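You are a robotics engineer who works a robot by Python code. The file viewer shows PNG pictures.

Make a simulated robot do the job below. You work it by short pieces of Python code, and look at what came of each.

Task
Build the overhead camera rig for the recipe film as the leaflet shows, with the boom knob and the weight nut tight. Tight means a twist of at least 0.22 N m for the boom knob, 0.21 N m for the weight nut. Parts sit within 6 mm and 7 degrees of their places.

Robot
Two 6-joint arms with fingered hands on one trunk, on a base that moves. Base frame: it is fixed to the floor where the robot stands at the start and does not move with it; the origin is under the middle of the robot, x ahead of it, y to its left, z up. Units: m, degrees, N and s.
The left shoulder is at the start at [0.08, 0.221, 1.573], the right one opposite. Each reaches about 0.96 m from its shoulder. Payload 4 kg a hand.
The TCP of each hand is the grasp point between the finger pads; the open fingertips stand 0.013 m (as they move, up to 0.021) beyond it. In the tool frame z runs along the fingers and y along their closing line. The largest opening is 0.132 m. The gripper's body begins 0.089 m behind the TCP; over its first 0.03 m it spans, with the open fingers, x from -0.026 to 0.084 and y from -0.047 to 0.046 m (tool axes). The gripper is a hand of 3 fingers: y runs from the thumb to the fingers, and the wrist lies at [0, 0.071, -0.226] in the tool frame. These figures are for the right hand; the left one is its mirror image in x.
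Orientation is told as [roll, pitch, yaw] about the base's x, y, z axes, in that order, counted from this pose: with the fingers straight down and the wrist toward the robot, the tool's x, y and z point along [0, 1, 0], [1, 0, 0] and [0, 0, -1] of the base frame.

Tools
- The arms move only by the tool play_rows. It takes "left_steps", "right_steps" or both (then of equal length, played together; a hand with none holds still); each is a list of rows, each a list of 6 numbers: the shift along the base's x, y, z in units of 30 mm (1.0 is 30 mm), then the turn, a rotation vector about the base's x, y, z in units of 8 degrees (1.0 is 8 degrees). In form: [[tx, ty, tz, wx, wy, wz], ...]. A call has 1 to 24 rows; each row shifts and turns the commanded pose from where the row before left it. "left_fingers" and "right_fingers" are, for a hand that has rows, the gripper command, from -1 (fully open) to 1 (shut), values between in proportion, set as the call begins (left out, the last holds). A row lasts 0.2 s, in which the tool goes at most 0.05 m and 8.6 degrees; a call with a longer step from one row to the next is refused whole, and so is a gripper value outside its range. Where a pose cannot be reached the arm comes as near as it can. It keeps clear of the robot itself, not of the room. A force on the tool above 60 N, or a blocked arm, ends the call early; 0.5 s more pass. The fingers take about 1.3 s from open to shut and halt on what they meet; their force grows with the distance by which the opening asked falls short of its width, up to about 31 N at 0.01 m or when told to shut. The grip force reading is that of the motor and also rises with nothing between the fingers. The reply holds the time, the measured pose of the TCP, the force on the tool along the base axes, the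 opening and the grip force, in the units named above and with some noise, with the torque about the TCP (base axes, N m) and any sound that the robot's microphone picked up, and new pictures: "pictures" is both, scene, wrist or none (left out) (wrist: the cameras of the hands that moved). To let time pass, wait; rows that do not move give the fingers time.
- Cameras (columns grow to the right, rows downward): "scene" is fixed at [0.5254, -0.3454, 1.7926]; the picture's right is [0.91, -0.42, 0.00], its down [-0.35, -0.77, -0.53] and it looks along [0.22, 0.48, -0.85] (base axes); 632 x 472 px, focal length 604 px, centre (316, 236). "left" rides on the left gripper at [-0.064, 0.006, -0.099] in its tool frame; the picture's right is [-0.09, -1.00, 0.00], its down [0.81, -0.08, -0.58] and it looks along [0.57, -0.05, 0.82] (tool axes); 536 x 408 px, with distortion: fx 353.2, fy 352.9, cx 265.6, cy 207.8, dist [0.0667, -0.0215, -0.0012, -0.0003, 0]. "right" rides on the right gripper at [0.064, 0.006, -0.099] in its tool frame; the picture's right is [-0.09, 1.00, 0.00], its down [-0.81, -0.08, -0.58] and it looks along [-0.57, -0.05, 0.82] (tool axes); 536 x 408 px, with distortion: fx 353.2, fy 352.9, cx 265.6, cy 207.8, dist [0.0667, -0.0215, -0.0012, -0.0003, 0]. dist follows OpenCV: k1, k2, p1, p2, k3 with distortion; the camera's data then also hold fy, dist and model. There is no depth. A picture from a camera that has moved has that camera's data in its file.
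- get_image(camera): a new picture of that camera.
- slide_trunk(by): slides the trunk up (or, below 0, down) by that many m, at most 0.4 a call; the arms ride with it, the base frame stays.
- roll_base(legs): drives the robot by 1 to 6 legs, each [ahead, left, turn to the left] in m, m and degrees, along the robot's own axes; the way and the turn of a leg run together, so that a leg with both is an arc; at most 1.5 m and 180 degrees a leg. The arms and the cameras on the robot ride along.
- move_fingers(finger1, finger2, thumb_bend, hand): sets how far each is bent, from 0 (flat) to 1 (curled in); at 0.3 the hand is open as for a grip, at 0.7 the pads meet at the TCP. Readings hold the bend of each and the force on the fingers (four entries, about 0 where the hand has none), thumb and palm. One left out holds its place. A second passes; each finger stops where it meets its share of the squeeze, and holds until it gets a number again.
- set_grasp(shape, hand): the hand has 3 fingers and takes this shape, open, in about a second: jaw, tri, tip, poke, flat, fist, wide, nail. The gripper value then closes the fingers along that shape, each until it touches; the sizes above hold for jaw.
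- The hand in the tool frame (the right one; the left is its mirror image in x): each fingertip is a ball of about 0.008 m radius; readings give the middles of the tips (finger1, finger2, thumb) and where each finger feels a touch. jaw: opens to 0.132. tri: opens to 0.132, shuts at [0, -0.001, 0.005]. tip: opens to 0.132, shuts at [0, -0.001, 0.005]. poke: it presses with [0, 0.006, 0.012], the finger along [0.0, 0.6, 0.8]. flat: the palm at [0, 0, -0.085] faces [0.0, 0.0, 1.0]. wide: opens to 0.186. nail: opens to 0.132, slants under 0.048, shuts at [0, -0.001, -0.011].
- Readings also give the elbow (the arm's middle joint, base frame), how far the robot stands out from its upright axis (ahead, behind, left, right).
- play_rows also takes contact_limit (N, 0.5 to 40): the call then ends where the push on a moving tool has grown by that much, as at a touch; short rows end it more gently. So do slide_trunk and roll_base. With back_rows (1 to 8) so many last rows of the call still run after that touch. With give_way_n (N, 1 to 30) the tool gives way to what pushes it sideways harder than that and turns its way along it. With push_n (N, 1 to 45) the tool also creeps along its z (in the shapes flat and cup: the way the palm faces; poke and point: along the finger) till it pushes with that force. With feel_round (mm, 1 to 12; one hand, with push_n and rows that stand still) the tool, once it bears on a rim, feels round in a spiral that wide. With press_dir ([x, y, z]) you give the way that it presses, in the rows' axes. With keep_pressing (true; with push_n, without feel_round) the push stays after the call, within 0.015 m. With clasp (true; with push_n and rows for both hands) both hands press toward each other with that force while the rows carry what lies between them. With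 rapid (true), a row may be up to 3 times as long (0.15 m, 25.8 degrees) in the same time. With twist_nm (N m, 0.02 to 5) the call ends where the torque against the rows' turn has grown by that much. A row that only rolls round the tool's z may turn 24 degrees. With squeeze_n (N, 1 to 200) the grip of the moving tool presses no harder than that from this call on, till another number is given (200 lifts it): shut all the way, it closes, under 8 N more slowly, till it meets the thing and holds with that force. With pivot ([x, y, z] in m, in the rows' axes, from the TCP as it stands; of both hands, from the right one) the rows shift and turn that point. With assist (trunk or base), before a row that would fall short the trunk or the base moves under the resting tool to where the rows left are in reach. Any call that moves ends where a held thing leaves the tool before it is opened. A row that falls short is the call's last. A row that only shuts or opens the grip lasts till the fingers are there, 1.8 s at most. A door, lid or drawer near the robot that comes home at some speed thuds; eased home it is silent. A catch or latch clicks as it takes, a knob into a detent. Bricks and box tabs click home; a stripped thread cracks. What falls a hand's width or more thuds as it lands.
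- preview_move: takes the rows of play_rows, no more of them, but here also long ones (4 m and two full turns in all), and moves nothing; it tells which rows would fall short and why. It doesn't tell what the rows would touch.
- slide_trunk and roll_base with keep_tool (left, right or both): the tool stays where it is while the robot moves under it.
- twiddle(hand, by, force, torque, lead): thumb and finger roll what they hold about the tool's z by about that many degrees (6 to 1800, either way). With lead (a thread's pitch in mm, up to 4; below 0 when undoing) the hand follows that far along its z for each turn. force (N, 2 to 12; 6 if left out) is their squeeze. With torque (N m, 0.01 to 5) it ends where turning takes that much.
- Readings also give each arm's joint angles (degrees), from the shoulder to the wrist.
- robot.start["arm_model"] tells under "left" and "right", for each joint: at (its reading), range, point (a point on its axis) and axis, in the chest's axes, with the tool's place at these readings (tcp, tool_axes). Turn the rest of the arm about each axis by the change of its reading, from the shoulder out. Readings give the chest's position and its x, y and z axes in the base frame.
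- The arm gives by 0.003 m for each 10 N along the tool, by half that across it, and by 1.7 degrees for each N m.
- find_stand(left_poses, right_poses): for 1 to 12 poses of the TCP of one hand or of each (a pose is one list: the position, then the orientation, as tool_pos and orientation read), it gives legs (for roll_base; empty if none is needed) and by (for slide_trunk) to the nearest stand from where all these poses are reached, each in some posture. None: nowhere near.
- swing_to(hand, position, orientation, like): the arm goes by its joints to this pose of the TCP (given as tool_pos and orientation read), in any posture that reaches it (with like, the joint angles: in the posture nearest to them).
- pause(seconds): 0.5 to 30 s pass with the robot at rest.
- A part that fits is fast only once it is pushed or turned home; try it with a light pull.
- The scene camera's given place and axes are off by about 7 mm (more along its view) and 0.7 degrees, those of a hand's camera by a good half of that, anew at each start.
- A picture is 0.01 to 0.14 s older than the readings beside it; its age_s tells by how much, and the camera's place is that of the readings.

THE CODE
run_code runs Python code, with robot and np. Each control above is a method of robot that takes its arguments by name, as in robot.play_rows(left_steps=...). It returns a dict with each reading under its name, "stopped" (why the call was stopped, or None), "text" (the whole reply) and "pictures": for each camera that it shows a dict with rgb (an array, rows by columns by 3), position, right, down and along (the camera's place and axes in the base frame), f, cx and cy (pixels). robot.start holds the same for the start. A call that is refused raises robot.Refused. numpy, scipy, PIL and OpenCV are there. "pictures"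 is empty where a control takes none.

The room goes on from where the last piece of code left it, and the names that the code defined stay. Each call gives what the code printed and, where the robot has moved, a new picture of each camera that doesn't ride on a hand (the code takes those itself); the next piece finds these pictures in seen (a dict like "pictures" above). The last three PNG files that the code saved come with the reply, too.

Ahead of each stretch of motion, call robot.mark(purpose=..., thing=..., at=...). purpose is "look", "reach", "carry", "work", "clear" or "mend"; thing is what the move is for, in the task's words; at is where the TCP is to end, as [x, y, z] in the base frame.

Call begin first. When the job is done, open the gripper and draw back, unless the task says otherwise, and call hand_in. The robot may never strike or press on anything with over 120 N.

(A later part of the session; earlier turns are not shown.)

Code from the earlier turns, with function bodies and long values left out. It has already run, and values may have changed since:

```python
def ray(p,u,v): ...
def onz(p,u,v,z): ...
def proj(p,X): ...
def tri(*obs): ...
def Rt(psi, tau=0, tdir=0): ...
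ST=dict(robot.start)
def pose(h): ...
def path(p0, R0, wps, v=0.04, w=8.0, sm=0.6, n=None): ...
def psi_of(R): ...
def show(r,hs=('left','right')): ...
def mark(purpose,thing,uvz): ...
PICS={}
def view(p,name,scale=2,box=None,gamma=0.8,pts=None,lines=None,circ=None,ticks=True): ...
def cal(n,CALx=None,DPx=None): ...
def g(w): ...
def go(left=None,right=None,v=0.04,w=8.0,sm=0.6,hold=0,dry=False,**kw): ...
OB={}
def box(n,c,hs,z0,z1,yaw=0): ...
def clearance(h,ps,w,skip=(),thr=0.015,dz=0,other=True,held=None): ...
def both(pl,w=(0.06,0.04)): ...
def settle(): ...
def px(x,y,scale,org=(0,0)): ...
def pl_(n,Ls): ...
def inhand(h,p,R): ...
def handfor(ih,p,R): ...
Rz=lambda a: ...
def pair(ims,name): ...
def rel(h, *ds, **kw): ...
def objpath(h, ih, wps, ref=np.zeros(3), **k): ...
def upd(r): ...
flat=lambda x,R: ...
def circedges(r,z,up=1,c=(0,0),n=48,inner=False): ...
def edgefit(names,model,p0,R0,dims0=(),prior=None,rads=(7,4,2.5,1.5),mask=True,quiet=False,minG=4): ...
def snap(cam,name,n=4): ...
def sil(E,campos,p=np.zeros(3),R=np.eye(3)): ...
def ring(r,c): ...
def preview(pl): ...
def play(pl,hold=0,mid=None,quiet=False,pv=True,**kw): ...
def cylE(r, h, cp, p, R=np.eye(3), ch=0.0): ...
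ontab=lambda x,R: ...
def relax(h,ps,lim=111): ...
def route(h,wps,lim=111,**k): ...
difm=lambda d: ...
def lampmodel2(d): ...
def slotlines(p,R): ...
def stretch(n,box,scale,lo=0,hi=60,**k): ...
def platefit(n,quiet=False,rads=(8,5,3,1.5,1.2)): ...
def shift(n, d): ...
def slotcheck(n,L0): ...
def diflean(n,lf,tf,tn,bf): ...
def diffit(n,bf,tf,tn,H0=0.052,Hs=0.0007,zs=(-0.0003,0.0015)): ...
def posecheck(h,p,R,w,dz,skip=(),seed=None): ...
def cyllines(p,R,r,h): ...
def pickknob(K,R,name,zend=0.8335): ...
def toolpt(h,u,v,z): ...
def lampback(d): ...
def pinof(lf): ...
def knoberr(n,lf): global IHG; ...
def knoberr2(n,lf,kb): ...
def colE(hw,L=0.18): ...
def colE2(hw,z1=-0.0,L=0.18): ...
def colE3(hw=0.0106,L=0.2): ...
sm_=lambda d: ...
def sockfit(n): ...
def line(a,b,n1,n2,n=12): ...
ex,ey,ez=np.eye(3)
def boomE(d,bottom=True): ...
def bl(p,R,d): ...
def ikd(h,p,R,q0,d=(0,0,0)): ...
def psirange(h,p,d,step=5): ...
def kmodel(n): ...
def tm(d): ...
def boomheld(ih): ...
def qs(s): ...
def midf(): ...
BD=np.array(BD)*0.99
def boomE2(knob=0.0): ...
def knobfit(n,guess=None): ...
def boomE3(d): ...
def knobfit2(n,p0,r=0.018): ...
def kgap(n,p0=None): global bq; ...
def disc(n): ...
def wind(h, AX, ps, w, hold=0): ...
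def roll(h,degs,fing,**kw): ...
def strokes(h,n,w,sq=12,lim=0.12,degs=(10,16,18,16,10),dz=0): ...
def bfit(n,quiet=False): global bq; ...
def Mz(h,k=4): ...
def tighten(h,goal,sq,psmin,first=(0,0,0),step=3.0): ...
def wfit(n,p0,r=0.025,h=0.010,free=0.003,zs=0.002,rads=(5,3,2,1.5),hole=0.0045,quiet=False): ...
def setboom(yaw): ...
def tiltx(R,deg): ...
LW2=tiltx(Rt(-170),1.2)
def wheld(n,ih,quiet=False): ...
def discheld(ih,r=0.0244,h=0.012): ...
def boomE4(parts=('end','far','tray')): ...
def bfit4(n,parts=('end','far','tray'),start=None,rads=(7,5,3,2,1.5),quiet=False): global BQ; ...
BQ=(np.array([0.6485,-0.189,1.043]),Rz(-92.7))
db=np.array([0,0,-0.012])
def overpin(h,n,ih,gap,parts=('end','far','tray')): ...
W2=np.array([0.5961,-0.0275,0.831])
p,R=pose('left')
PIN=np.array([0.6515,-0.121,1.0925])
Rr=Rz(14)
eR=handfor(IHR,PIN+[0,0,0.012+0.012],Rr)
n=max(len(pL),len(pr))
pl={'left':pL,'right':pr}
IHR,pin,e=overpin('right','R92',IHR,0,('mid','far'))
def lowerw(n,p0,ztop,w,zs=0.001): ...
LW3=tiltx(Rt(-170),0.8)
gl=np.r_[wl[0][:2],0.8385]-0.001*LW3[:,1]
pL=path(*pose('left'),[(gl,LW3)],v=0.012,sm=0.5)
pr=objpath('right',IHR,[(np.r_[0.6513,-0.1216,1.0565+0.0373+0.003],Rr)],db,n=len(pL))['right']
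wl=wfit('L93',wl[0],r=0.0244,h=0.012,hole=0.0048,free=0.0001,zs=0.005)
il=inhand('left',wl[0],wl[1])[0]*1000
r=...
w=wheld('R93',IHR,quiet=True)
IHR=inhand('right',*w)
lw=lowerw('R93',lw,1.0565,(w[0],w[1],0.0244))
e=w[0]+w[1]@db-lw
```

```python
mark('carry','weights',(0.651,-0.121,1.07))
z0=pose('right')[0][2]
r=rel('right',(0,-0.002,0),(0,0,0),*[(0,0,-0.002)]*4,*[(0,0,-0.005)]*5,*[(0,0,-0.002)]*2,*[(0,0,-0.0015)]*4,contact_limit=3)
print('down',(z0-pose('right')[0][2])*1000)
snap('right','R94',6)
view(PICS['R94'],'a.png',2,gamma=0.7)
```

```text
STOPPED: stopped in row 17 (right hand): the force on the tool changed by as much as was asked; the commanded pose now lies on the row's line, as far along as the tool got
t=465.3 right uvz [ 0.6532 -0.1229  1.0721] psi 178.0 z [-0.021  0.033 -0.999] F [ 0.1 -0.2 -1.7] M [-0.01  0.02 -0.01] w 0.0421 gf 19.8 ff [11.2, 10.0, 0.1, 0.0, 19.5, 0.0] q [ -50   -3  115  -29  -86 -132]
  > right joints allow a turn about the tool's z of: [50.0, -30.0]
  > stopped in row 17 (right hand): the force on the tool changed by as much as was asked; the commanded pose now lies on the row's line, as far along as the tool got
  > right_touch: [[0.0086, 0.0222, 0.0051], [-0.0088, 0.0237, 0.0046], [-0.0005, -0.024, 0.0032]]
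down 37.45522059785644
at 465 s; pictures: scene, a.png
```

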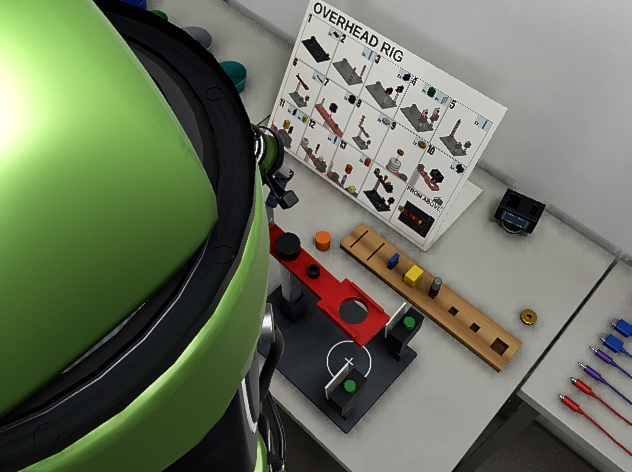

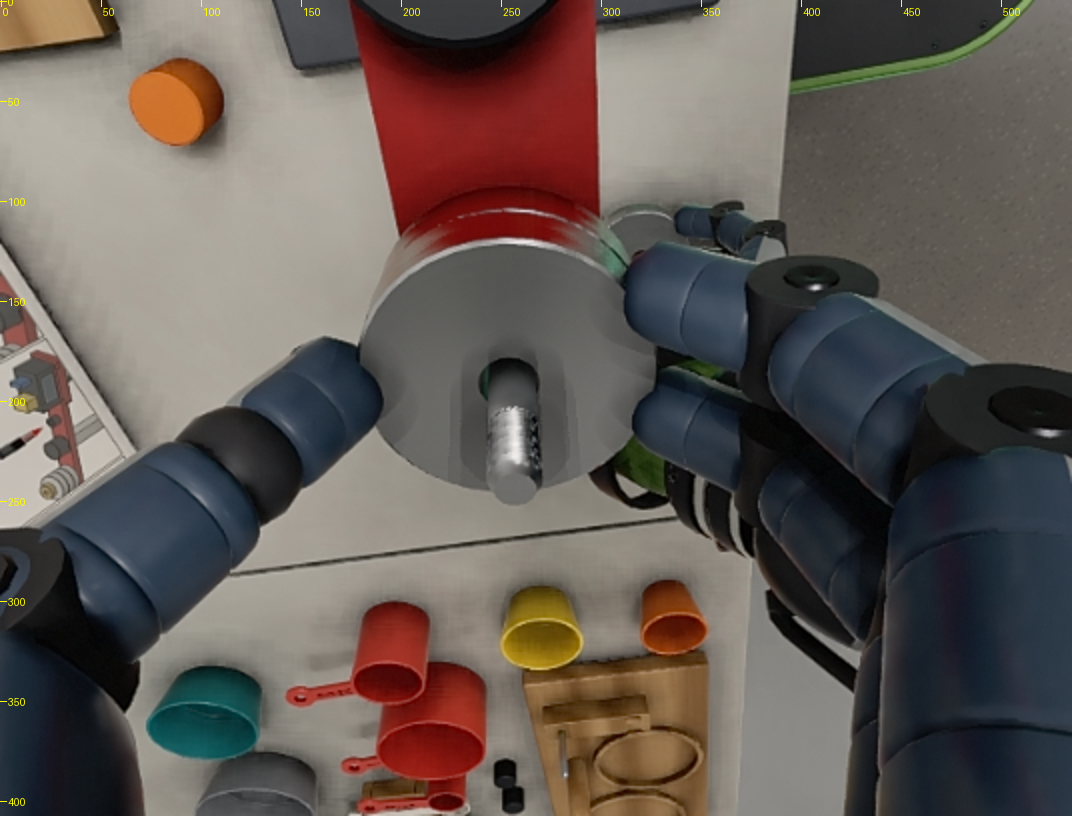

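```python
o=(440,60); c=cal('R62')
tops=[px(x,y,8,o) for x,y in[(216,478),(244,360),(342,250),(477,170),(614,153),(716,212),(740,318),(695,448),(586,553),(462,617),(330,631),(232,578)]]
T=np.array([onz(c,*q,0.8329) for q in tops]); print(T.mean(0),np.linalg.norm(T-T.mean(0),axis=1)*1000, np.degrees(np.arctan2(*(T-T.mean(0))[:,1::-1].T)).round())
for i,q in((0,(135,435)),(1,(165,322)),(2,(265,200)),(3,(402,122)),(4,(540,112))):
    o_,d_=ray(c,*px(*q,8,o)); s=(T[i][:2]-o_[:2])@d_[:2]/(d_[:2]@d_[:2]); print('thick',round((0.8329-(o_+s*d_)[2])*1000,1),end='; ')
NUT=np.array([0.9235,-0.491,0.8329])
for dz in(0,-0.03,-0.06):
    for ps in(140,150,158): print(dz,ps,posecheck('right',np.r_[NUT[:2],0.834],Rt(ps),0.036,dz,skip=('table','nut','table2')))
```

```text
[ 0.9236 -0.4909  0.8329] [13.0237 13.4156 13.2074 13.4607 13.6176 13.5935 13.4929 13.7709 13.4468 13.5674 13.7845 13.8332] [  38.    8.  -21.  -51.  -80. -111. -141. -172.  158.  129.   99.   67.]
thick 8.7; thick 8.3; thick 8.8; thick 8.2; thick 7.3; 0 140 []
0 150 []
0 158 []
-0.03 140 [([6, 30, 33, -39, -36, -119], {'rack': (3, 'finger')})]
-0.03 150 [([7, 28, 37, -30, -31, -136], {'rack': (2, 'finger')})]
-0.03 158 [([8, 27, 38, -20, -28, -152], {'rack': (1, 'finger')})]
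-0.06 140 [([6, 26, 47, -32, -43, -127], {'rack': (3, 'finger')})]
-0.06 150 [([7, 24, 49, -24, -38, -142], {'rack': (2, 'finger')})]
-0.06 158 [([8, 24, 50, -16, -36, -156], {'rack': (1, 'finger')})]
at 465 s; pictures: none, as the robot has not moved
```

```python
snap('left','L94',4); IHL=(np.array([-0.0006,0.0009,0.002]),LW3.T); w=wheld('L94',IHL); IHL=inhand('left',*w); print(IHL[0])
OB.pop('w2',None); box('wts',PIN[:2],(0.022,0.022),1.043,1.068)
p,R=pose('right')
RN=tiltx(Rt(113),0.8)
for dz in(-0.06,-0.09): print(posecheck('right',np.r_[NUT[:2],0.834],RN,0.036,dz,skip=('table','nut','table2')))
pr=path(p,R,[(p+[0,-0.003,0.04],R,0.025),((0.74,-0.22,1.12),Rt(160)),((0.87,-0.42,1.04),Rt(130)),(np.r_[NUT[:2],0.945],RN,0.03)],v=0.045)
PIN=np.array([0.6512,-0.1205,1.0915])
eL=handfor(IHL,PIN+[0,0,0.012+0.010],Rz(0))
p,R=pose('left')
pL=path(p,R,[(p+[0,0,0.02],R,0.012),((0.61,-0.012,0.95),LW3,0.04),((0.625,-0.02,1.10),LW3),(eL[0]+[-0.004,0.03,0.008],eL[1]),(eL[0],eL[1],0.02)],v=0.04)
n=max(len(pL),len(pr)); pL+=[pL[-1]]*(n-len(pL)); pr+=[pr[-1]]*(n-len(pr))
clearance('left',pL,0.042,thr=0.03,other=False,held=discheld(IHL)); clearance('right',pr,0.05,thr=0.03,other=False)
pl={'left':pL,'right':pr}; both(pl,(0.042,0.06)); assert preview(pl)
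mark('clear','weights',pose('right')[0]+[0,0,0.04])
r=upd(robot.play_rows(right_steps=[[0]*6],right_fingers=g(0.060)))
mark('carry','weights',eL[0])
r=play(pl,hold=1); settle()
snap('left','L95',8); snap('right','R95',6)
BQ=(np.array([0.6485,-0.188,1.042]),Rz(-92.7))
IHL,pin,e=overpin('left','L95',IHL,0,('far','tray'))
pair([view(PICS['L95'],None,1.5,gamma=0.7,lines=pl_('L95',[e_[0]@BQ[1].T+BQ[0] for e_ in boomE4()])),view(PICS['R95'],None,1.5,gamma=0.7)],'a.png')
```

```text
['L94'] pos [ 0.5947 -0.0267  0.8312] moved [-0.1  0.2  0.3] yaw -0.0 tilt [-0.5 -0.2] dims [] n [61] rms 0.24 sd [0.1 0.1 0.2] [0.4 0.5 0.1]
[-0.0008  0.001   0.0017]
[([4, 33, 34, -43, -56, -95], {'rack': (14, 'finger')})]
[([4, 29, 47, -40, -63, -102], {'rack': (14, 'finger')})]
left 16 rows; short: [] qmin [ -38  -28   93  -34  -92 -150] qmax [ -21   -9  136  -20  -41 -124] | near: {'table': (0, 0, 'held'), 'bpin': (8, 12, 'held')}
right 16 rows; short: [] qmin [ -49   -2   53  -38  -92 -137] qmax [   4   28  120  -28  -66 -105] | near: {'boom': (27, 0, 'finger'), 'bpin': (12, 2, 'finger'), 'wts': (5, 0, 'finger')}
arm-arm mm 37 at 0
t=470.2 left uvz [ 0.652  -0.1209  1.1165] psi -170.1 z [-0.019 -0.011 -1.   ] F [ 0.6  0.3 -1.9] M [ 0.01 -0.01 -0.01] w 0.0427 gf 19.9 ff [9.5, 9.3, 0.0, 0.0, 17.8, 0.1] q [ -38  -10  131  -28  -92 -140]
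t=470.2 right uvz [ 0.9241 -0.493   0.9442] psi 113.2 z [-0.013  0.008 -1.   ] F [-0.   0.8  0.8] M [ 0.05 -0.01  0.01] w 0.0601 gf 0.0 ff [0.0, 0.0, 0.0, 0.1, 0.0, 0.1] q [   4   27   54  -38  -67 -106]
  > left joints allow a turn about the tool's z of: [30.0, -40.0]
  > right joints allow a turn about the tool's z of: [40.0, -50.0]
  > left_touch: [[-0.0095, 0.0229, 0.005], [0.0087, 0.0229, 0.0045], [-0.0007, -0.0242, 0.0025]]
disc - pin mm [-1.9  1.2 12. ] disc tilt [0.4 0.5] boom tilt [0.  0.2] yaw -93.0 in hand [-0.9  0.8  2.2]
at 471 s; pictures: scene, a.png
```

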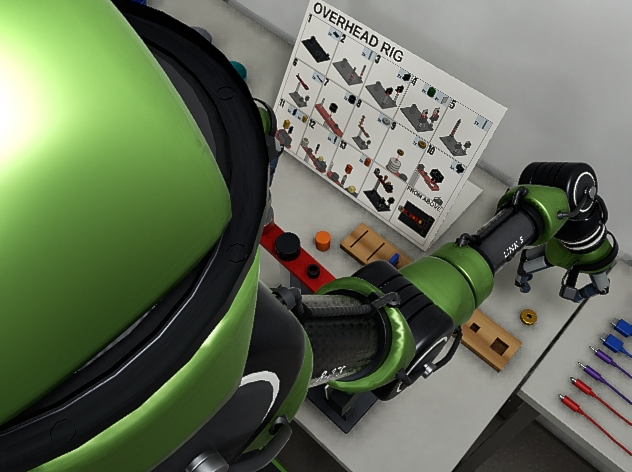

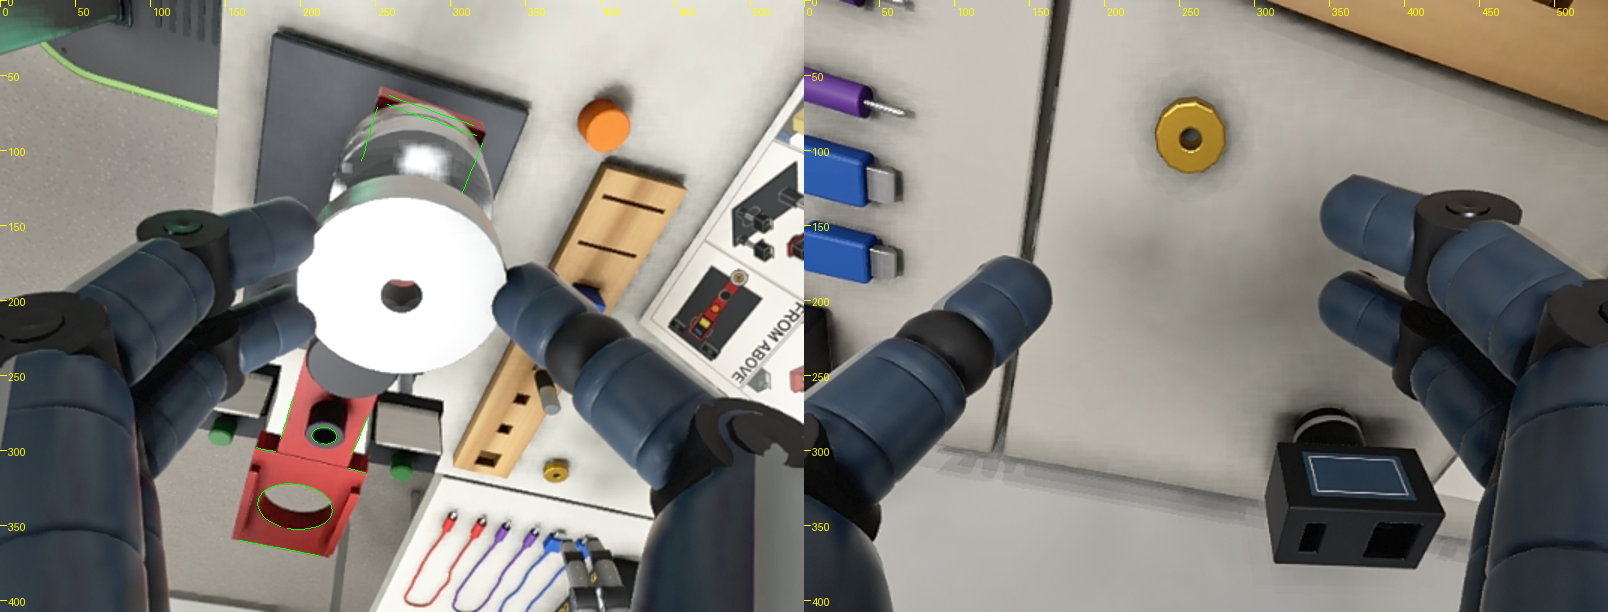

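```python
_b4=boomE4
def boomE4(parts=('end','far','tray')):
    E=_b4(parts)
    if 'corner' in parts:
        hw,t=BD[:2]; x0=-0.0895
        E.append(line((x0,-hw,-t),(x0,hw,-t),-ez,-ex,14))
        for s in(1,-1):
            E.append(line((x0,s*hw,0),(x0,s*hw*0.72,0),ez,-ex,4)); E.append(line((x0,s*hw,0),(x0+0.004,s*hw,0),ez,s*ey,3)); E.append(line((x0,s*hw,0),(x0,s*hw,-t),-ex,s*ey,4))
    return E
BQ=(np.array([0.650,-0.188,1.042]),Rz(-92.9))
IHL,pin,e=overpin('left','L95',IHL,0,('corner','far','tray'))
view(PICS['L95'],'a.png',5,(200,40,345,160),gamma=0.7,lines=pl_('L95',[e_[0]@BQ[1].T+BQ[0] for e_ in boomE4(('corner',))]+cyllines(BQ[0]+BQ[1]@[-0.068,0,0.024],BQ[1],0.0244,0.012)))
```

```text
disc - pin mm [-1.4 -1.1 10.1] disc tilt [0.4 0.5] boom tilt [0.1 0.1] yaw -92.8 in hand [-0.9  0.8  2.2]
at 471 s; pictures: a.png
```

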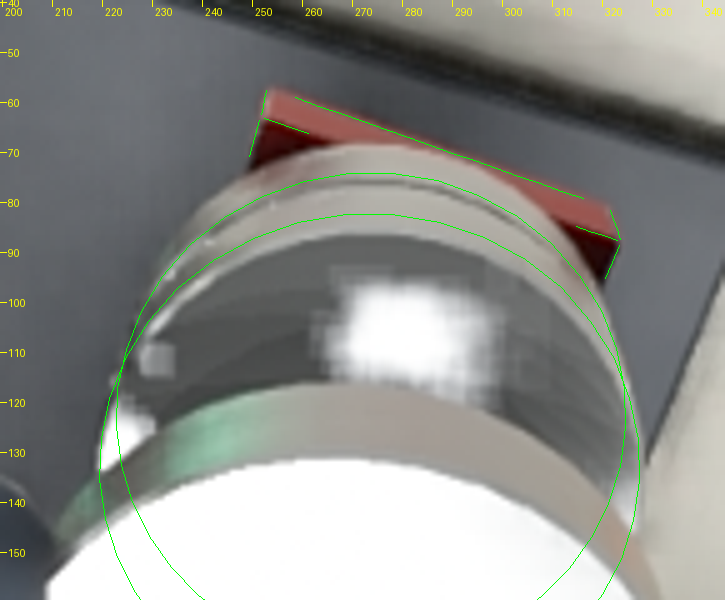

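```python
r=play(objpath('left',IHL,[(pin+[0,-0.0003,0.003],Rz(0))],db,v=0.005),hold=1,quiet=True); settle()
snap('left','L96',8); IHL,pin,e=overpin('left','L96',IHL,0,('corner','far','tray'))
e[1]+=0.0003
if np.abs(e[:2]).max()<0.003:
    z0=pose('left')[0][2]
    r=rel('left',(-e[0],-e[1]*0.9,-0.0005),(0,0,0),*[(0,0,-0.002)]*4,*[(0,0,-0.005)]*3,*[(0,0,-0.002)]*2,*[(0,0,-0.0015)]*4,contact_limit=3)
    print('down',(z0-pose('left')[0][2])*1000)
snap('left','L97',6)
view(PICS['L97'],'a.png',2,gamma=0.7)
```

```text
disc - pin mm [ 1.5 -0.1  2.7] disc tilt [0.  0.2] boom tilt [-0.  0.] yaw -92.7 in hand [-0.9  0.8  2.2]
STOPPED: stopped in row 13 (left hand): the force on the tool changed by as much as was asked; the commanded pose now lies on the row's line, as far along as the tool got
t=475.3 left uvz [ 0.6516 -0.1206  1.0827] psi -170.1 z [-0.014 -0.002 -1.   ] F [-0.4  1.2 -0.6] M [ 0.01 -0.01  0.01] w 0.0427 gf 20.0 ff [9.9, 9.7, 0.0, 0.1, 18.5, 0.0] q [ -39  -12  126  -28  -86 -137]
  > left joints allow a turn about the tool's z of: [30.0, -40.0]
  > stopped in row 13 (left hand): the force on the tool changed by as much as was asked; the commanded pose now lies on the row's line, as far along as the tool got
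  > left_touch: [[-0.0091, 0.0234, 0.005], [0.0092, 0.0234, 0.0034], [-0.0011, -0.0245, 0.0027]]
down 26.618684181771712
at 475 s; pictures: scene, a.png
```

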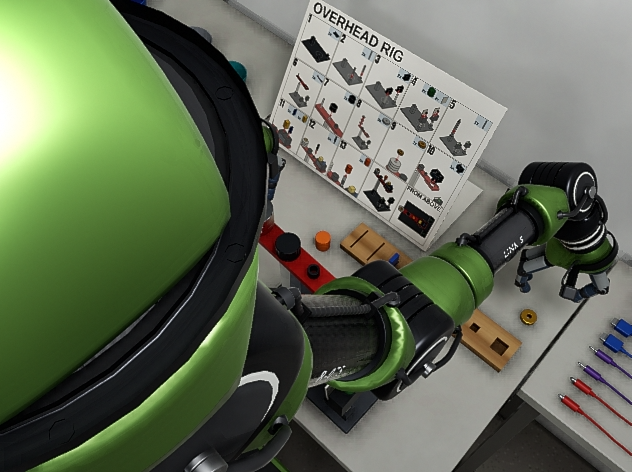

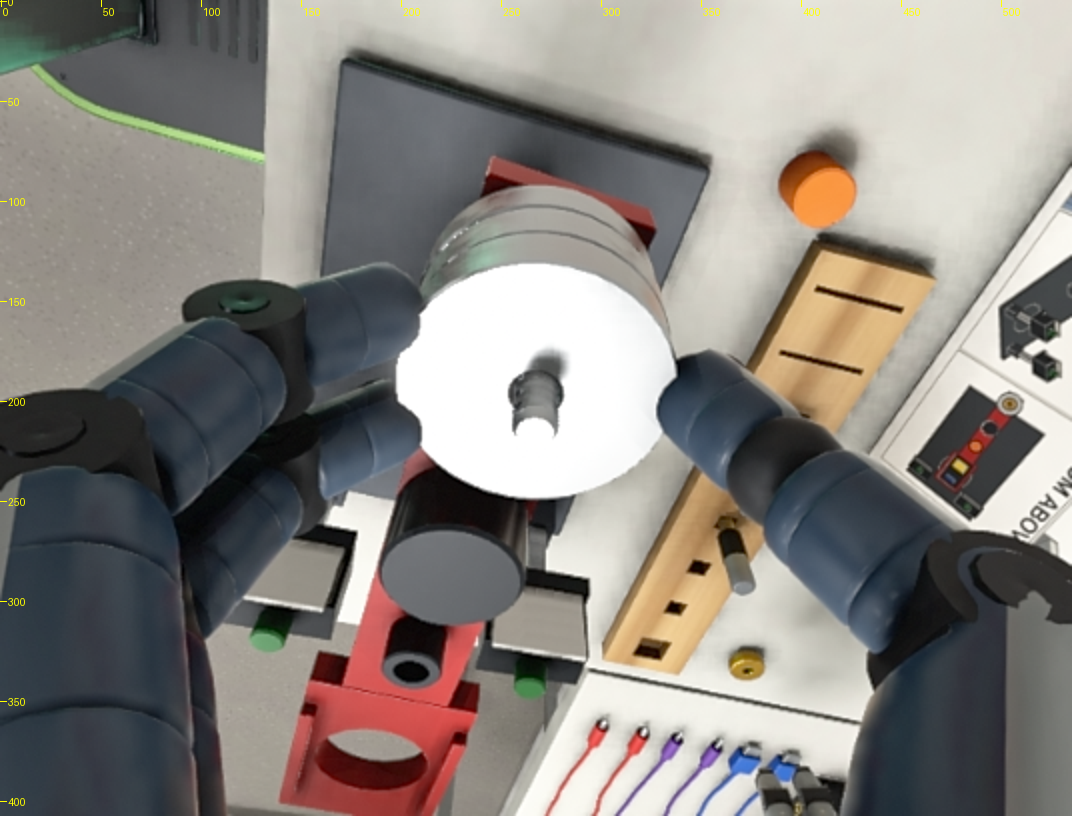

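```python
box('wts',PIN[:2],(0.022,0.022),1.043,1.080)
def nutE(yaw=0,r=0.0135,h=0.0095,side=True):
    a=np.radians(np.arange(13)*30+yaw); V=np.c_[r*np.cos(a),r*np.sin(a),0*a]; E=[]
    for i in range(12):
        nn=(V[i]+V[i+1]); nn/=np.linalg.norm(nn)
        E.append(line(V[i]-[0,0,0.0003],V[i+1]-[0,0,0.0003],ez,nn,3)); E.append(line(V[i]-[0,0,h],V[i+1]-[0,0,h],-ez,nn,3))
    return E
def nutfit(n,p0,R0,prior,h=None,quiet=False,rads=(5,3,2,1.5)):
    cp=cal(n)['position']; E=sil(nutE(),cp,p0,R0); hl=[(e[0],e[1],e[2],e[2]) for e in circedges(0.0043,0,n=16,inner=True)]
    def m(d): return [(e[0]*[1,1,d[0]/0.0095],)+e[1:] for e in E]+[(e[0]*d[1]/0.0043,)+e[1:] for e in hl]
    return edgefit(n,m,p0,R0,[0.0095,0.0043],prior=lambda x,R:list(prior(x,R))+[(x[6]-0.0095)/(0.001 if h is None else 0.0001)],rads=rads,quiet=quiet)
nf=nutfit('R95',NUT,Rz(8),lambda x,R:flat(x,R)+[(x[2]-0.8325)/0.001])
p,R=pose('left')
pL=path(p,R,[(p+[0,0.012,0.03],R,0.02),((0.645,0.0,1.135),Rt(-168,8,-90)),((0.65,0.075,1.13),Rt(-162,18,-90))],v=0.04)
gn=np.r_[nf[0][:2],0.925]-0.0017*RN[:,1]
pr=path(*pose('right'),[(gn,RN)],n=len(pL))
clearance('left',pL,0.06,thr=0.03); assert preview({'left':pL,'right':pr})
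mark('clear','weights',pL[-1][0])
r=upd(robot.play_rows(left_steps=[[0]*6],left_fingers=g(0.060)))
r=play({'left':pL,'right':pr},right_fingers=g(0.036),hold=1)
mark('reach','weight nut',np.r_[gn[:2],0.834])
r=upd(robot.slide_trunk(by=-0.072)); show(r)
snap('right','R98',6); snap('left','L98',4)
nf=nutfit('R98',nf[0],nf[1],lambda x,R:flat(x,R))
pair([view(PICS['L98'],None,1.5,gamma=0.7),view(PICS['R98'],None,4,(170,70,340,230),gamma=0.7,lines=pl_('R98',[e[0]@nf[1].T+nf[0] for e in nutE(h=nf[2][0])]))],'a.png')
```

```text
['R95'] pos [ 0.9247 -0.4905  0.834 ] moved [1.2 0.5 1.1] yaw 8.2 tilt [-0.  0.] dims [0.01   0.0043] n [52] rms 0.33 sd [0.3 0.1 0.9] [0.1 0.1 1.9]
left 8 rows; short: [] qmin [ -37  -20  127  -28  -88 -172] qmax [  19  -12  141   15  -83 -138] | near: {'bpin': (24, 1, 'finger'), 'wts': (6, 0, 'finger')}
t=478.6 left uvz [0.6525 0.0747 1.1311] psi -162.8 z [-0.001 -0.309 -0.951] F [-0.4 -0.3  0.6] M [-0.04  0.01  0.  ] w 0.06 gf 0.0 ff [0.0, 0.0, 0.0, 0.0, 0.0, 0.0] q [  18  -17  138   14  -86 -171]
t=478.6 right uvz [ 0.9248 -0.4931  0.925 ] psi 113.3 z [-0.007  0.013 -1.   ] F [0.5 0.2 0.2] M [-0.    0.02  0.  ] w 0.0348 gf 0.0 ff [0.0, 0.0, 0.0, 0.0, 0.0, 0.0] q [   4   28   49  -39  -63 -103]
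  > left joints allow a turn about the tool's z of: [0.0, -60.0]
  > right joints allow a turn about the tool's z of: [30.0, -50.0]
t=479.9 left uvz [0.6538 0.0743 1.0578] psi -162.7 z [ 0.001 -0.309 -0.951] F [-0.  -0.5 -0.8] M [ 0.    0.01 -0.06] w 0.06 gf 0.0 ff [0.0, 0.1, 0.0, 0.0, 0.0, 0.0] q [  18  -17  138   14  -86 -171]
t=479.9 right uvz [ 0.9263 -0.4943  0.8538] psi 113.3 z [-0.006  0.013 -1.   ] F [0.  0.5 0.5] M [-0.01 -0.02  0.04] w 0.0348 gf 0.0 ff [0.1, 0.1, 0.0, 0.0, 0.0, 0.1] q [   4   28   49  -39  -63 -103]
['R98'] pos [ 0.925  -0.4921  0.8349] moved [ 0.4 -1.6  0.9] yaw 9.2 tilt [0. 0.] dims [0.0084 0.0041] n [52] rms 0.22 sd [0.3 0.1 0.6] [0.1 0.1 1.1]
at 480 s; pictures: scene, a.png
```

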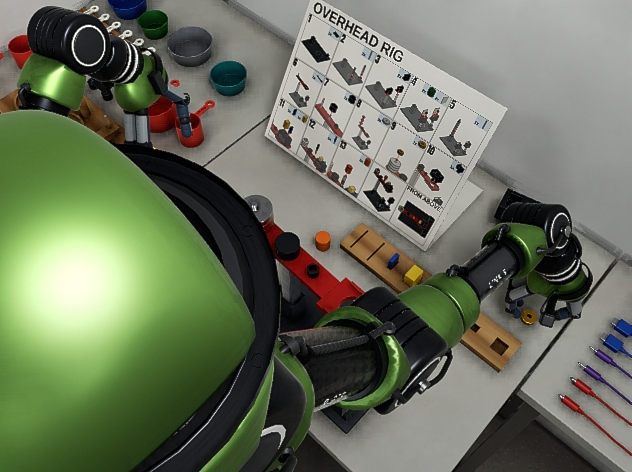

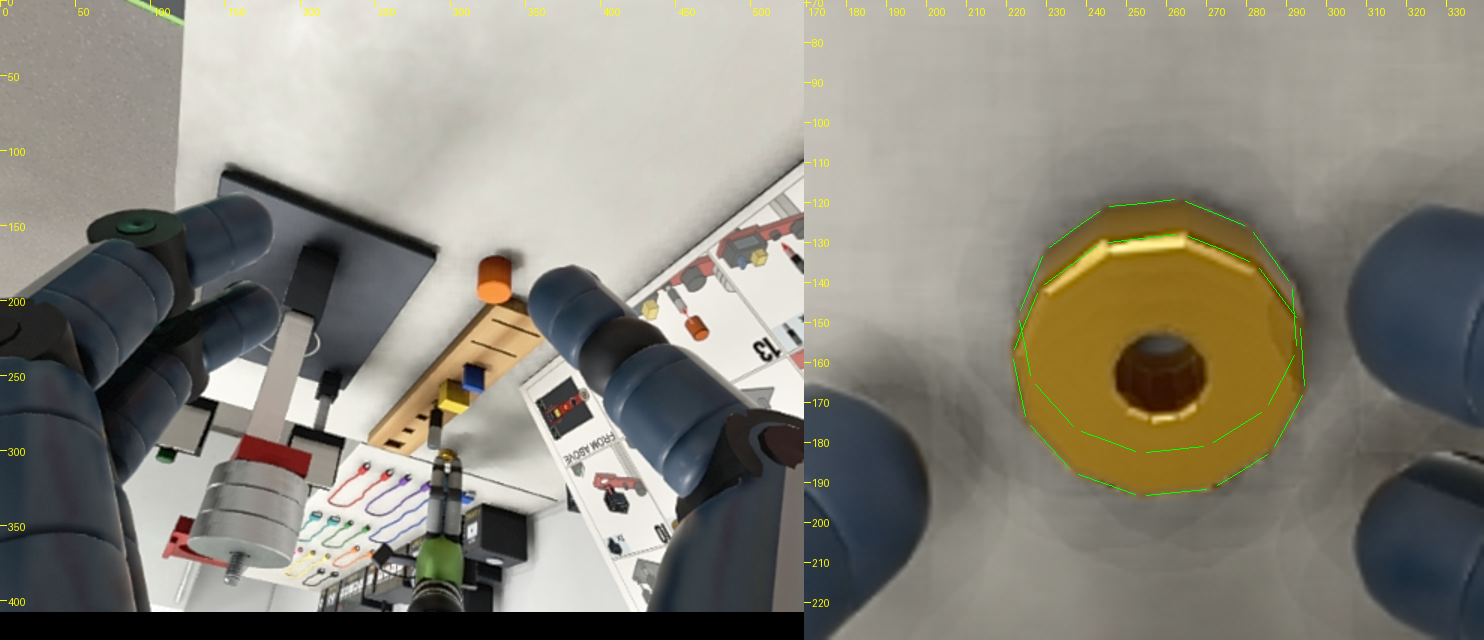

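```python
RN=tiltx(Rt(113.5),1.0)
gn=np.r_[nf[0][:2]+[0.0004,0.0002],0.840]-0.0015*RN[:,1]
r=go(right=[(gn,RN)],v=0.008,sm=0.5,hold=1,quiet=True)
r=upd(robot.play_rows(right_steps=[[0]*6]*7,push_n=3.5,press_dir=[0,0,-1])); show(r,['right'])
snap('right','R99',6); nf=nutfit('R99',nf[0],nf[1],lambda x,R:flat(x,R)); print(inhand('right',nf[0],nf[1])[0]*1000, ST['right_fingertips'])
view(PICS['R99'],'a.png',4,(150,90,370,270),gamma=0.7,lines=pl_('R99',[e[0]@nf[1].T+nf[0] for e in nutE(h=nf[2][0])]))
```

```text
t=482.5 right uvz [ 0.9255 -0.492   0.8341] psi 113.2 z [-0.003  0.009 -1.   ] F [-0.1 -0.9  4.1] M [-0.1  -0.03 -0.02] w 0.0352 gf 0.0 ff [0.0, 0.0, 0.0, 0.1, 3.4, 0.0] q [  4  30  42 -41 -59 -99]
  > right joints allow a turn about the tool's z of: [20.0, -50.0]
  > right_touch: [-, -, [-0.0004, -0.0293, 0.0132]]
['R99'] pos [ 0.9238 -0.4905  0.8329] moved [-1.3  1.6 -2. ] yaw 10.4 tilt [0. 0.] dims [0.0089 0.0042] n [52] rms 0.30 sd [0.3 0.1 0.5] [0.1 0.1 1.2]
[1.0711 2.022  1.1917] [[0.0116, 0.0262, 0.0051], [-0.0117, 0.0263, 0.0048], [0.0005, -0.0262, 0.0039]]
at 483 s; pictures: scene, a.png
```

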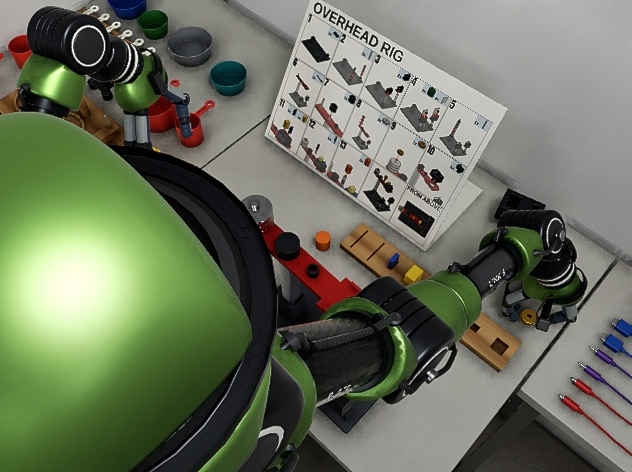

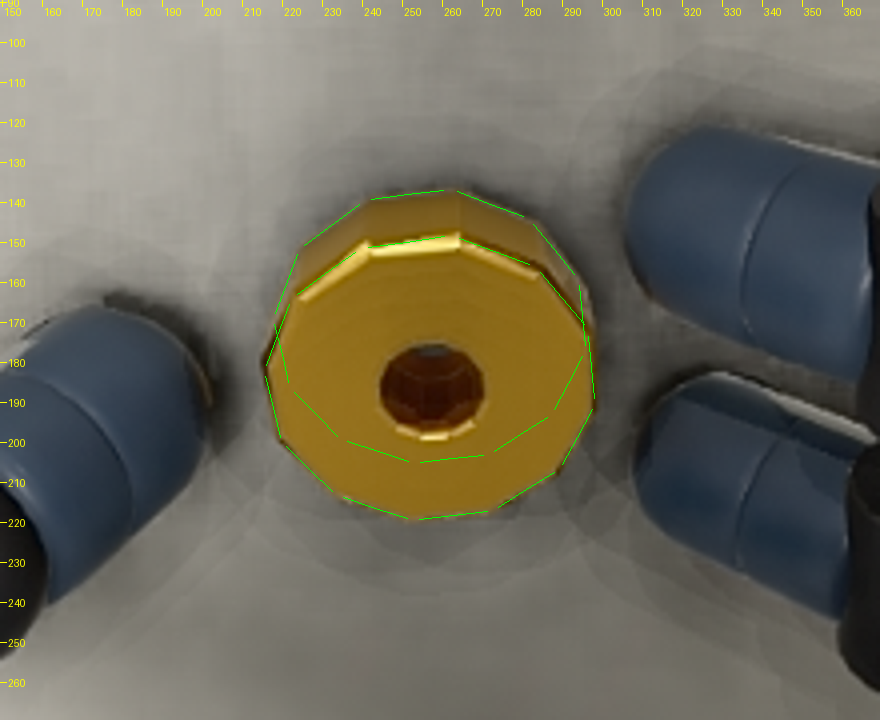

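```python
r=upd(robot.play_rows(right_steps=[[0]*6]*5,right_fingers=1,squeeze_n=12,push_n=4,press_dir=[0,0,-1])); show(r,['right']); print(ST['right_fingertips'])
if ST['right_grip_width']>0.012 and ST['right_grip_force']>8:
    mark('carry','weight nut',(0.652,-0.121,1.10))
    r=rel('right',(0,0,0.003),(0,0,0.006),(0,0,0.006))
snap('right','R100',6)
nutE.__defaults__=(0,0.0139,0.0095,True)
t,S=pose('right'); IHN=(np.array([-0.0005,0.0015,0.004]),RN.T@Rz(10))
def nutheld(n,ih,quiet=False):
    t,S=PICS[n]['tcp']; p0,R0=t+S@ih[0],S@ih[1]
    f=nutfit(n,p0,R0,lambda x,R:[x[3]/0.05,x[4]/0.05],h=1,quiet=quiet); return f[0],f[1]
nh=nutheld('R100',IHN); IHN=inhand('right',*nh); print(IHN[0]*1000)
view(PICS['R100'],'a.png',4,(150,90,370,270),gamma=0.7,lines=pl_('R100',[e[0]@nh[1].T+nh[0] for e in nutE()]))
```

```text
t=484.2 right uvz [ 0.9261 -0.4928  0.8339] psi 113.2 z [-0.004  0.012 -1.   ] F [ 0.8 -0.1  1.5] M [-0.04 -0.    0.01] w 0.02 gf 11.5 ff [7.3, 5.5, 0.0, 0.0, 13.3, 0.1] q [  4  30  42 -41 -59 -99]
  > right joints allow a turn about the tool's z of: [20.0, -50.0]
  > right_touch: [[0.0094, 0.0128, 0.0065], [-0.0075, 0.0084, 0.0053], [0.0014, -0.0141, 0.0046]]
[[0.012, 0.0165, 0.0048], [-0.0119, 0.0144, 0.0048], [0.0002, -0.0192, 0.0024]]
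t=485.2 right uvz [ 0.9241 -0.493   0.8474] psi 113.2 z [-0.007  0.012 -1.   ] F [-0.4  0.1 -0.8] M [-0.03 -0.01  0.03] w 0.0198 gf 11.8 ff [6.5, 5.1, 0.1, 0.0, 11.1, 0.0] q [   4   29   47  -40  -62 -102]
  > right joints allow a turn about the tool's z of: [30.0, -50.0]
  > right_touch: [[0.0086, 0.0123, 0.005], [-0.008, 0.0088, 0.0051], [0.0012, -0.0124, 0.0026]]
['R100'] pos [ 0.9253 -0.492   0.8428] moved [ 1.4 -0.6 -0.6] yaw 8.7 tilt [-1.3  1.3] dims [0.0095 0.0043] n [35] rms 0.26 sd [0.3 0.1 0.6] [1.1 1.  1.6]
[-1.5233  0.3646  4.6012]
at 485 s; pictures: scene, a.png
```

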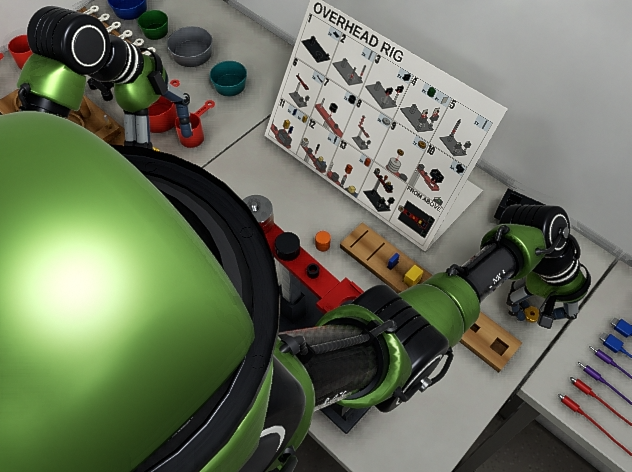

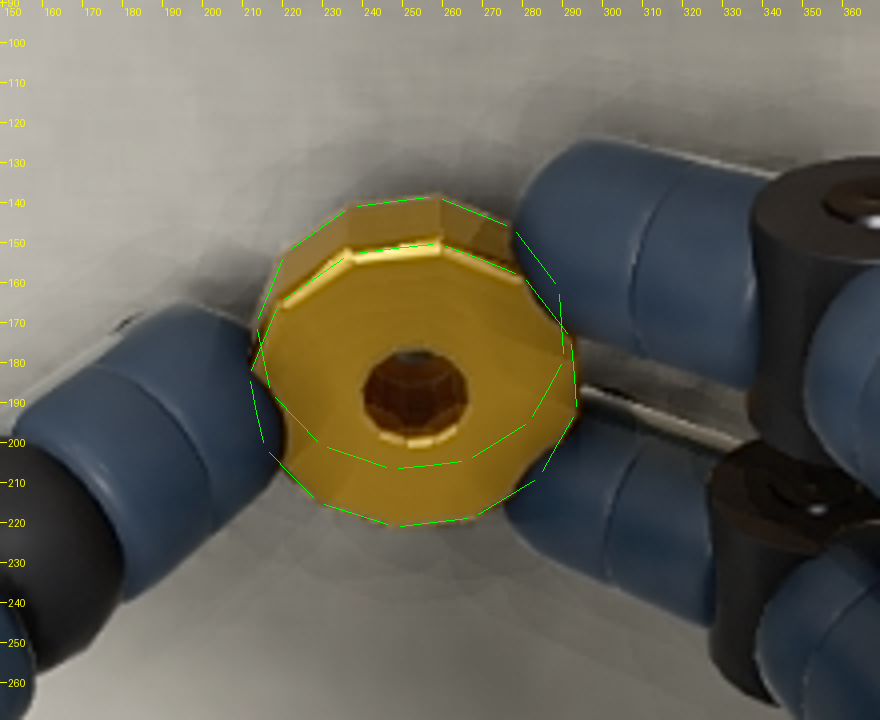

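```python
nutE.__defaults__=(0,0.0135,0.0095,True)
def nutheld(n,ih,quiet=False):
    t,S=PICS[n]['tcp']; p0,R0=t+S@ih[0],S@ih[1]
    f=nutfit(n,p0,R0,lambda x,R:[x[3]/0.02,x[4]/0.02],quiet=quiet); return f[0],f[1]
IHN=(np.array([0.001,0.0005,0.0016]),RN.T@Rz(9))
nh=nutheld('R100',IHN); IHN=inhand('right',*nh); print(IHN[0]*1000)
OB.pop('nut',None)
r=upd(robot.slide_trunk(by=0.072))
yaw0=np.degrees(np.arctan2(nh[1][1,0],nh[1][0,0])); Rn=Rz(yaw0+208-113.2)
PIN=np.array([0.6520,-0.1215,1.0925])
eN=handfor(IHN,PIN+[0,0,0.012+0.012],Rn); print(psi_of(eN[1]),eN[1][:,2])
pr=path(*pose('right'),[((0.88,-0.45,1.03),Rt(130)),((0.76,-0.27,1.125),Rt(170)),(eN[0]+[0.01,-0.02,0.008],eN[1]),(eN[0],eN[1],0.015)],v=0.042)
clearance('right',pr,0.02,thr=0.03)
r=play({'right':pr},hold=1); settle()
snap('right','R101',8); snap('left','L101',6)
nh=nutheld('R101',IHN); IHN=inhand('right',*nh); print(IHN[0]*1000)
pair([view(PICS['L101'],None,4,(100,230,260,408),gamma=0.7),view(PICS['R101'],None,3,(130,0,390,260),gamma=0.7)],'a.png')
```

```text
['R100'] pos [ 0.9229 -0.4928  0.847 ] moved [-0.1  0.2  1.1] yaw 8.7 tilt [-0.1  0.7] dims [0.0085 0.0042] n [35] rms 0.26 sd [0.6 0.2 1. ] [0.9 0.9 1.5]
[1.0531 0.7203 0.4549]
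-151.95642392855436 [-0.0243 -0.0101 -0.9997]
right 17 rows; short: [] qmin [ -46   -2   53  -38  -86 -166] qmax [   4   27  124  -10  -64 -106] | near: {'bpin': (15, 16, 'finger'), 'wts': (23, 16, 'finger')}
t=491.3 right uvz [ 0.6508 -0.122   1.1177] psi -152.0 z [-0.028 -0.01  -1.   ] F [-0.1  0.2 -0.1] M [0.   0.   0.01] w 0.0197 gf 11.4 ff [6.0, 5.5, 0.0, 0.1, 10.6, 0.0] q [ -46   -2  123  -11  -84 -164]
  > right joints allow a turn about the tool's z of: [60.0, 0.0]
  > right_touch: [[0.0075, 0.012, 0.0056], [-0.0074, 0.009, 0.0047], [0.0016, -0.013, 0.0034]]
['R101'] pos [ 0.6505 -0.1238  1.1184] moved [ 0.2 -0.5  1. ] yaw 103.2 tilt [-0.4  0.2] dims [0.009  0.0042] n [35] rms 0.18 sd [0.2 0.5 0.9] [0.9 0.8 1.4]
[ 1.5956  0.8099 -0.5339]
at 492 s; pictures: scene, a.png
```

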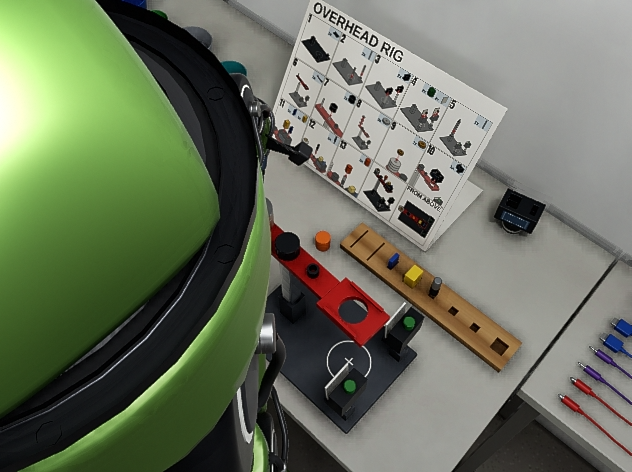

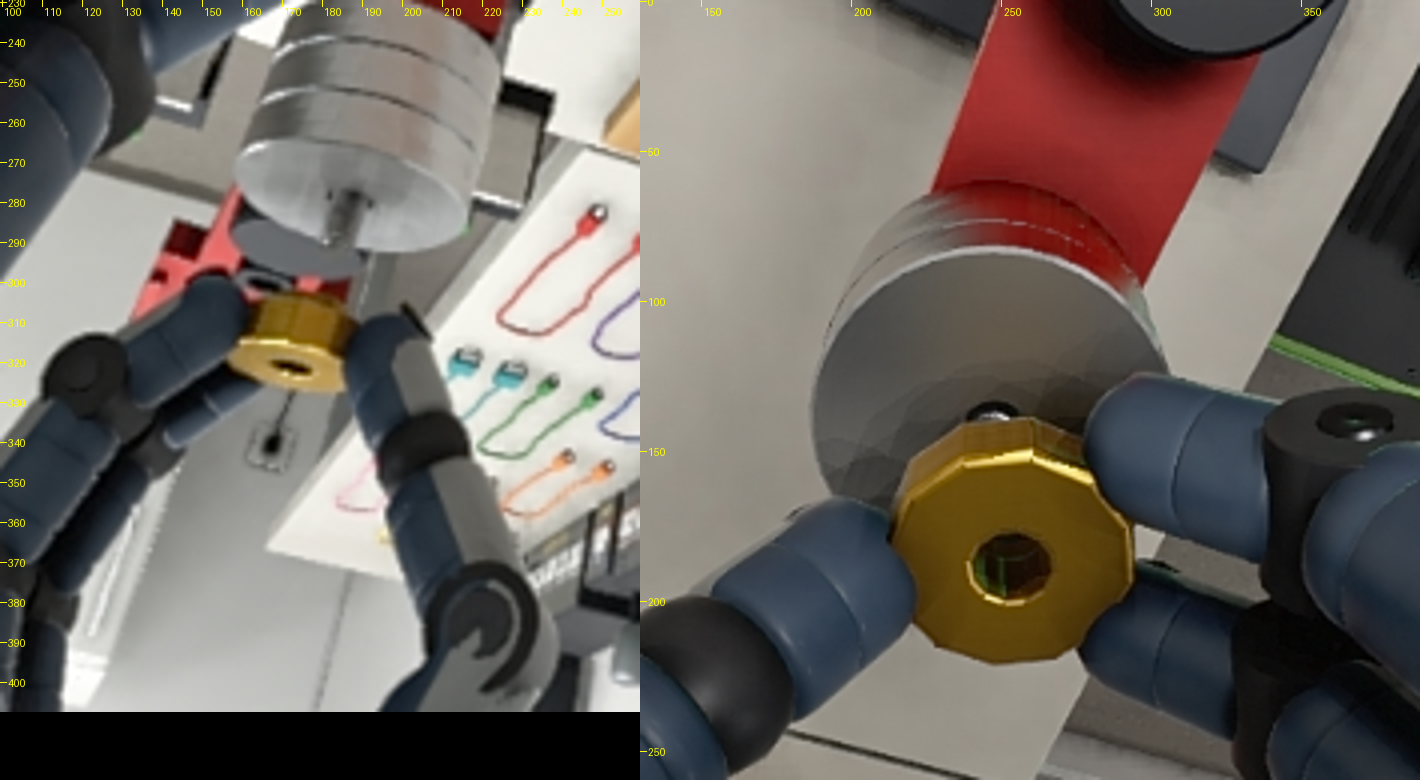

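```python
pair([view(PICS['L101'],None,10,(150,255,225,335),gamma=0.7),view(PICS['R101'],None,8,(205,120,300,220),gamma=0.6)],'a.png')
lw=lowerw('R101',PIN,1.080,(nh[0],nh[1],0.0135),zs=0.003)
print('nut top - weight top',((nh[0]-lw)*1000).round(1))
```

```text
['R101'] pos [ 0.6512 -0.1227  1.0857] moved [-0.8 -1.2  5.7] yaw 0.0 tilt [-0. -0.] dims [] n [31] rms 0.37 sd [0.1 0.3 0.8] [0.1 0.1 0.1]
nut top - weight top [-0.7 -1.1 32.7]
at 492 s; pictures: a.png
```

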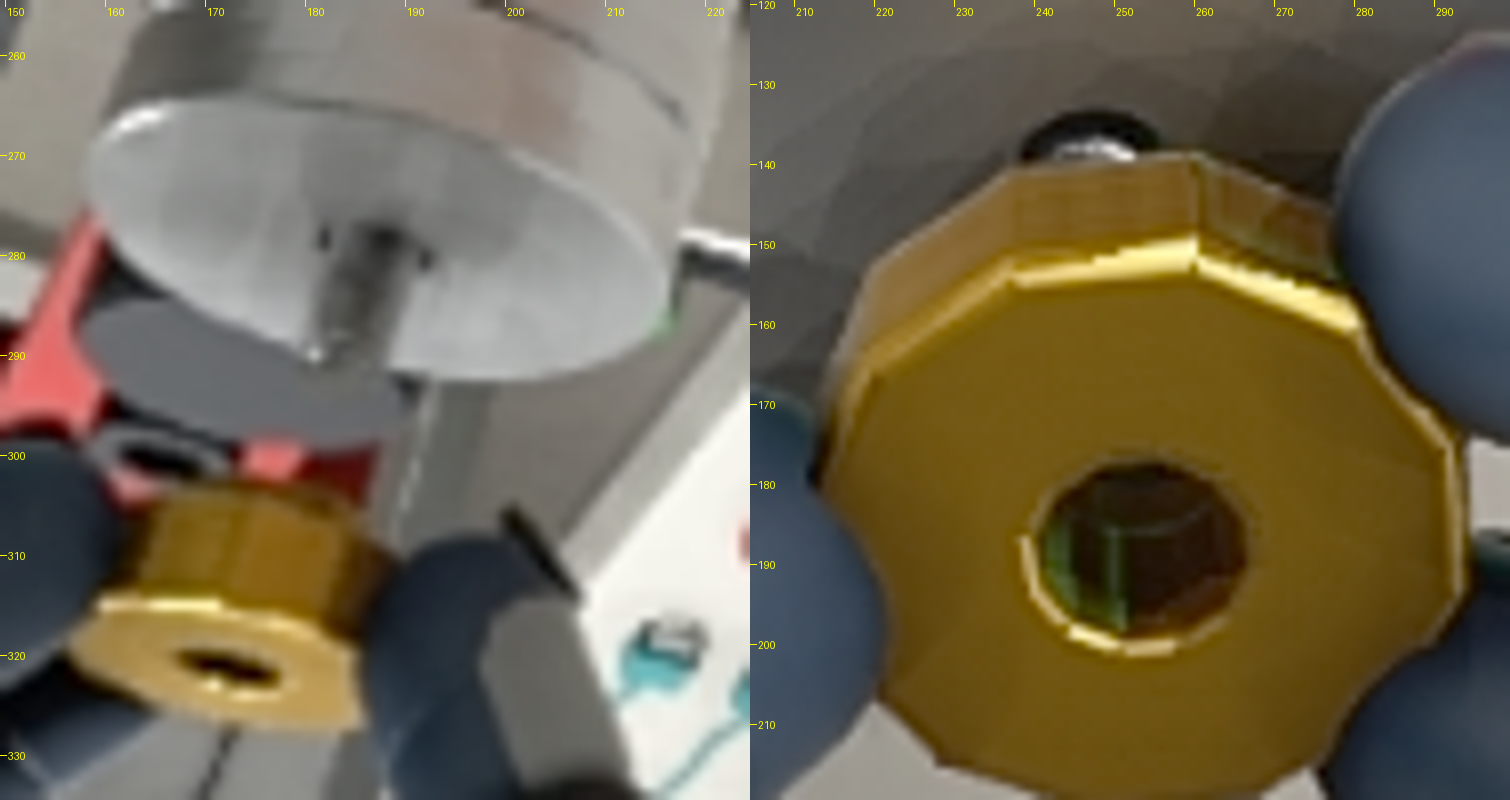

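```python
cL,cR=cal('L101'),cal('R101')
a,e1=tri((cL,*px(228,667,10,(150,255))),(cR,*px(1143-750,549,8,(205,120))))
lwc=proj(cR,lw)[0]; print(lwc,px(1091-750,178,8,(205,120)))
b,e2=tri((cL,*px(376,250,10,(150,255))),(cR,*lwc))
print(a,e1,b,e2,((a-b)*1000).round(1))
o_,d_=ray(cL,*px(350,352,10,(150,255))); s=(b[1]-o_[1])/d_[1]; print('pin top',(o_+s*d_-b)*1000)
```

```text
[249.6472 146.4759] (247.125, 141.75)
[ 0.6489 -0.1216  1.1141] [0.5, 0.5] [ 0.6499 -0.1196  1.0788] [0.0, 0.0] [-1.  -1.9 35.4]
pin top [ 0.3509 -0.      9.1728]
at 492 s; pictures: none, as the robot has not moved
```

```python
b,e2=tri((cL,*px(374,250,10,(150,255))),(cR,247.4,145.2)); print(b,e2,((a-b)*1000).round(1))
d=a-b; print('gap',d[2]-0.012-0.0115)
r=rel('right',(-d[0]/2,-d[1]/2,-0.004),(-d[0]/2,-d[1]/2,-0.004),(0,0,0)); settle()
snap('right','R102',8); snap('left','L102',8)
pair([view(PICS['L102'],None,10,(150,255,225,335),gamma=0.7),view(PICS['R102'],None,5,(175,60,325,220),gamma=0.6)],'a.png')
```

```text
[ 0.6504 -0.1198  1.0786] [0.6, 0.6] [-1.4 -1.8 35.5]
gap 0.01201534606798934
t=492.6 right uvz [ 0.6531 -0.1187  1.1097] psi -152.1 z [-0.029 -0.009 -1.   ] F [-0.1  0.7 -0.7] M [-0.   -0.01 -0.03] w 0.0198 gf 12.0 ff [5.8, 5.8, 0.0, 0.1, 10.8, 0.1] q [ -46   -2  122  -11  -83 -164]
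  > right joints allow a turn about the tool's z of: [70.0, 0.0]
  > right_touch: [[0.0081, 0.0114, 0.0043], [-0.0081, 0.0086, 0.0047], [0.0012, -0.0132, 0.0029]]
at 493 s; pictures: scene, a.png
```

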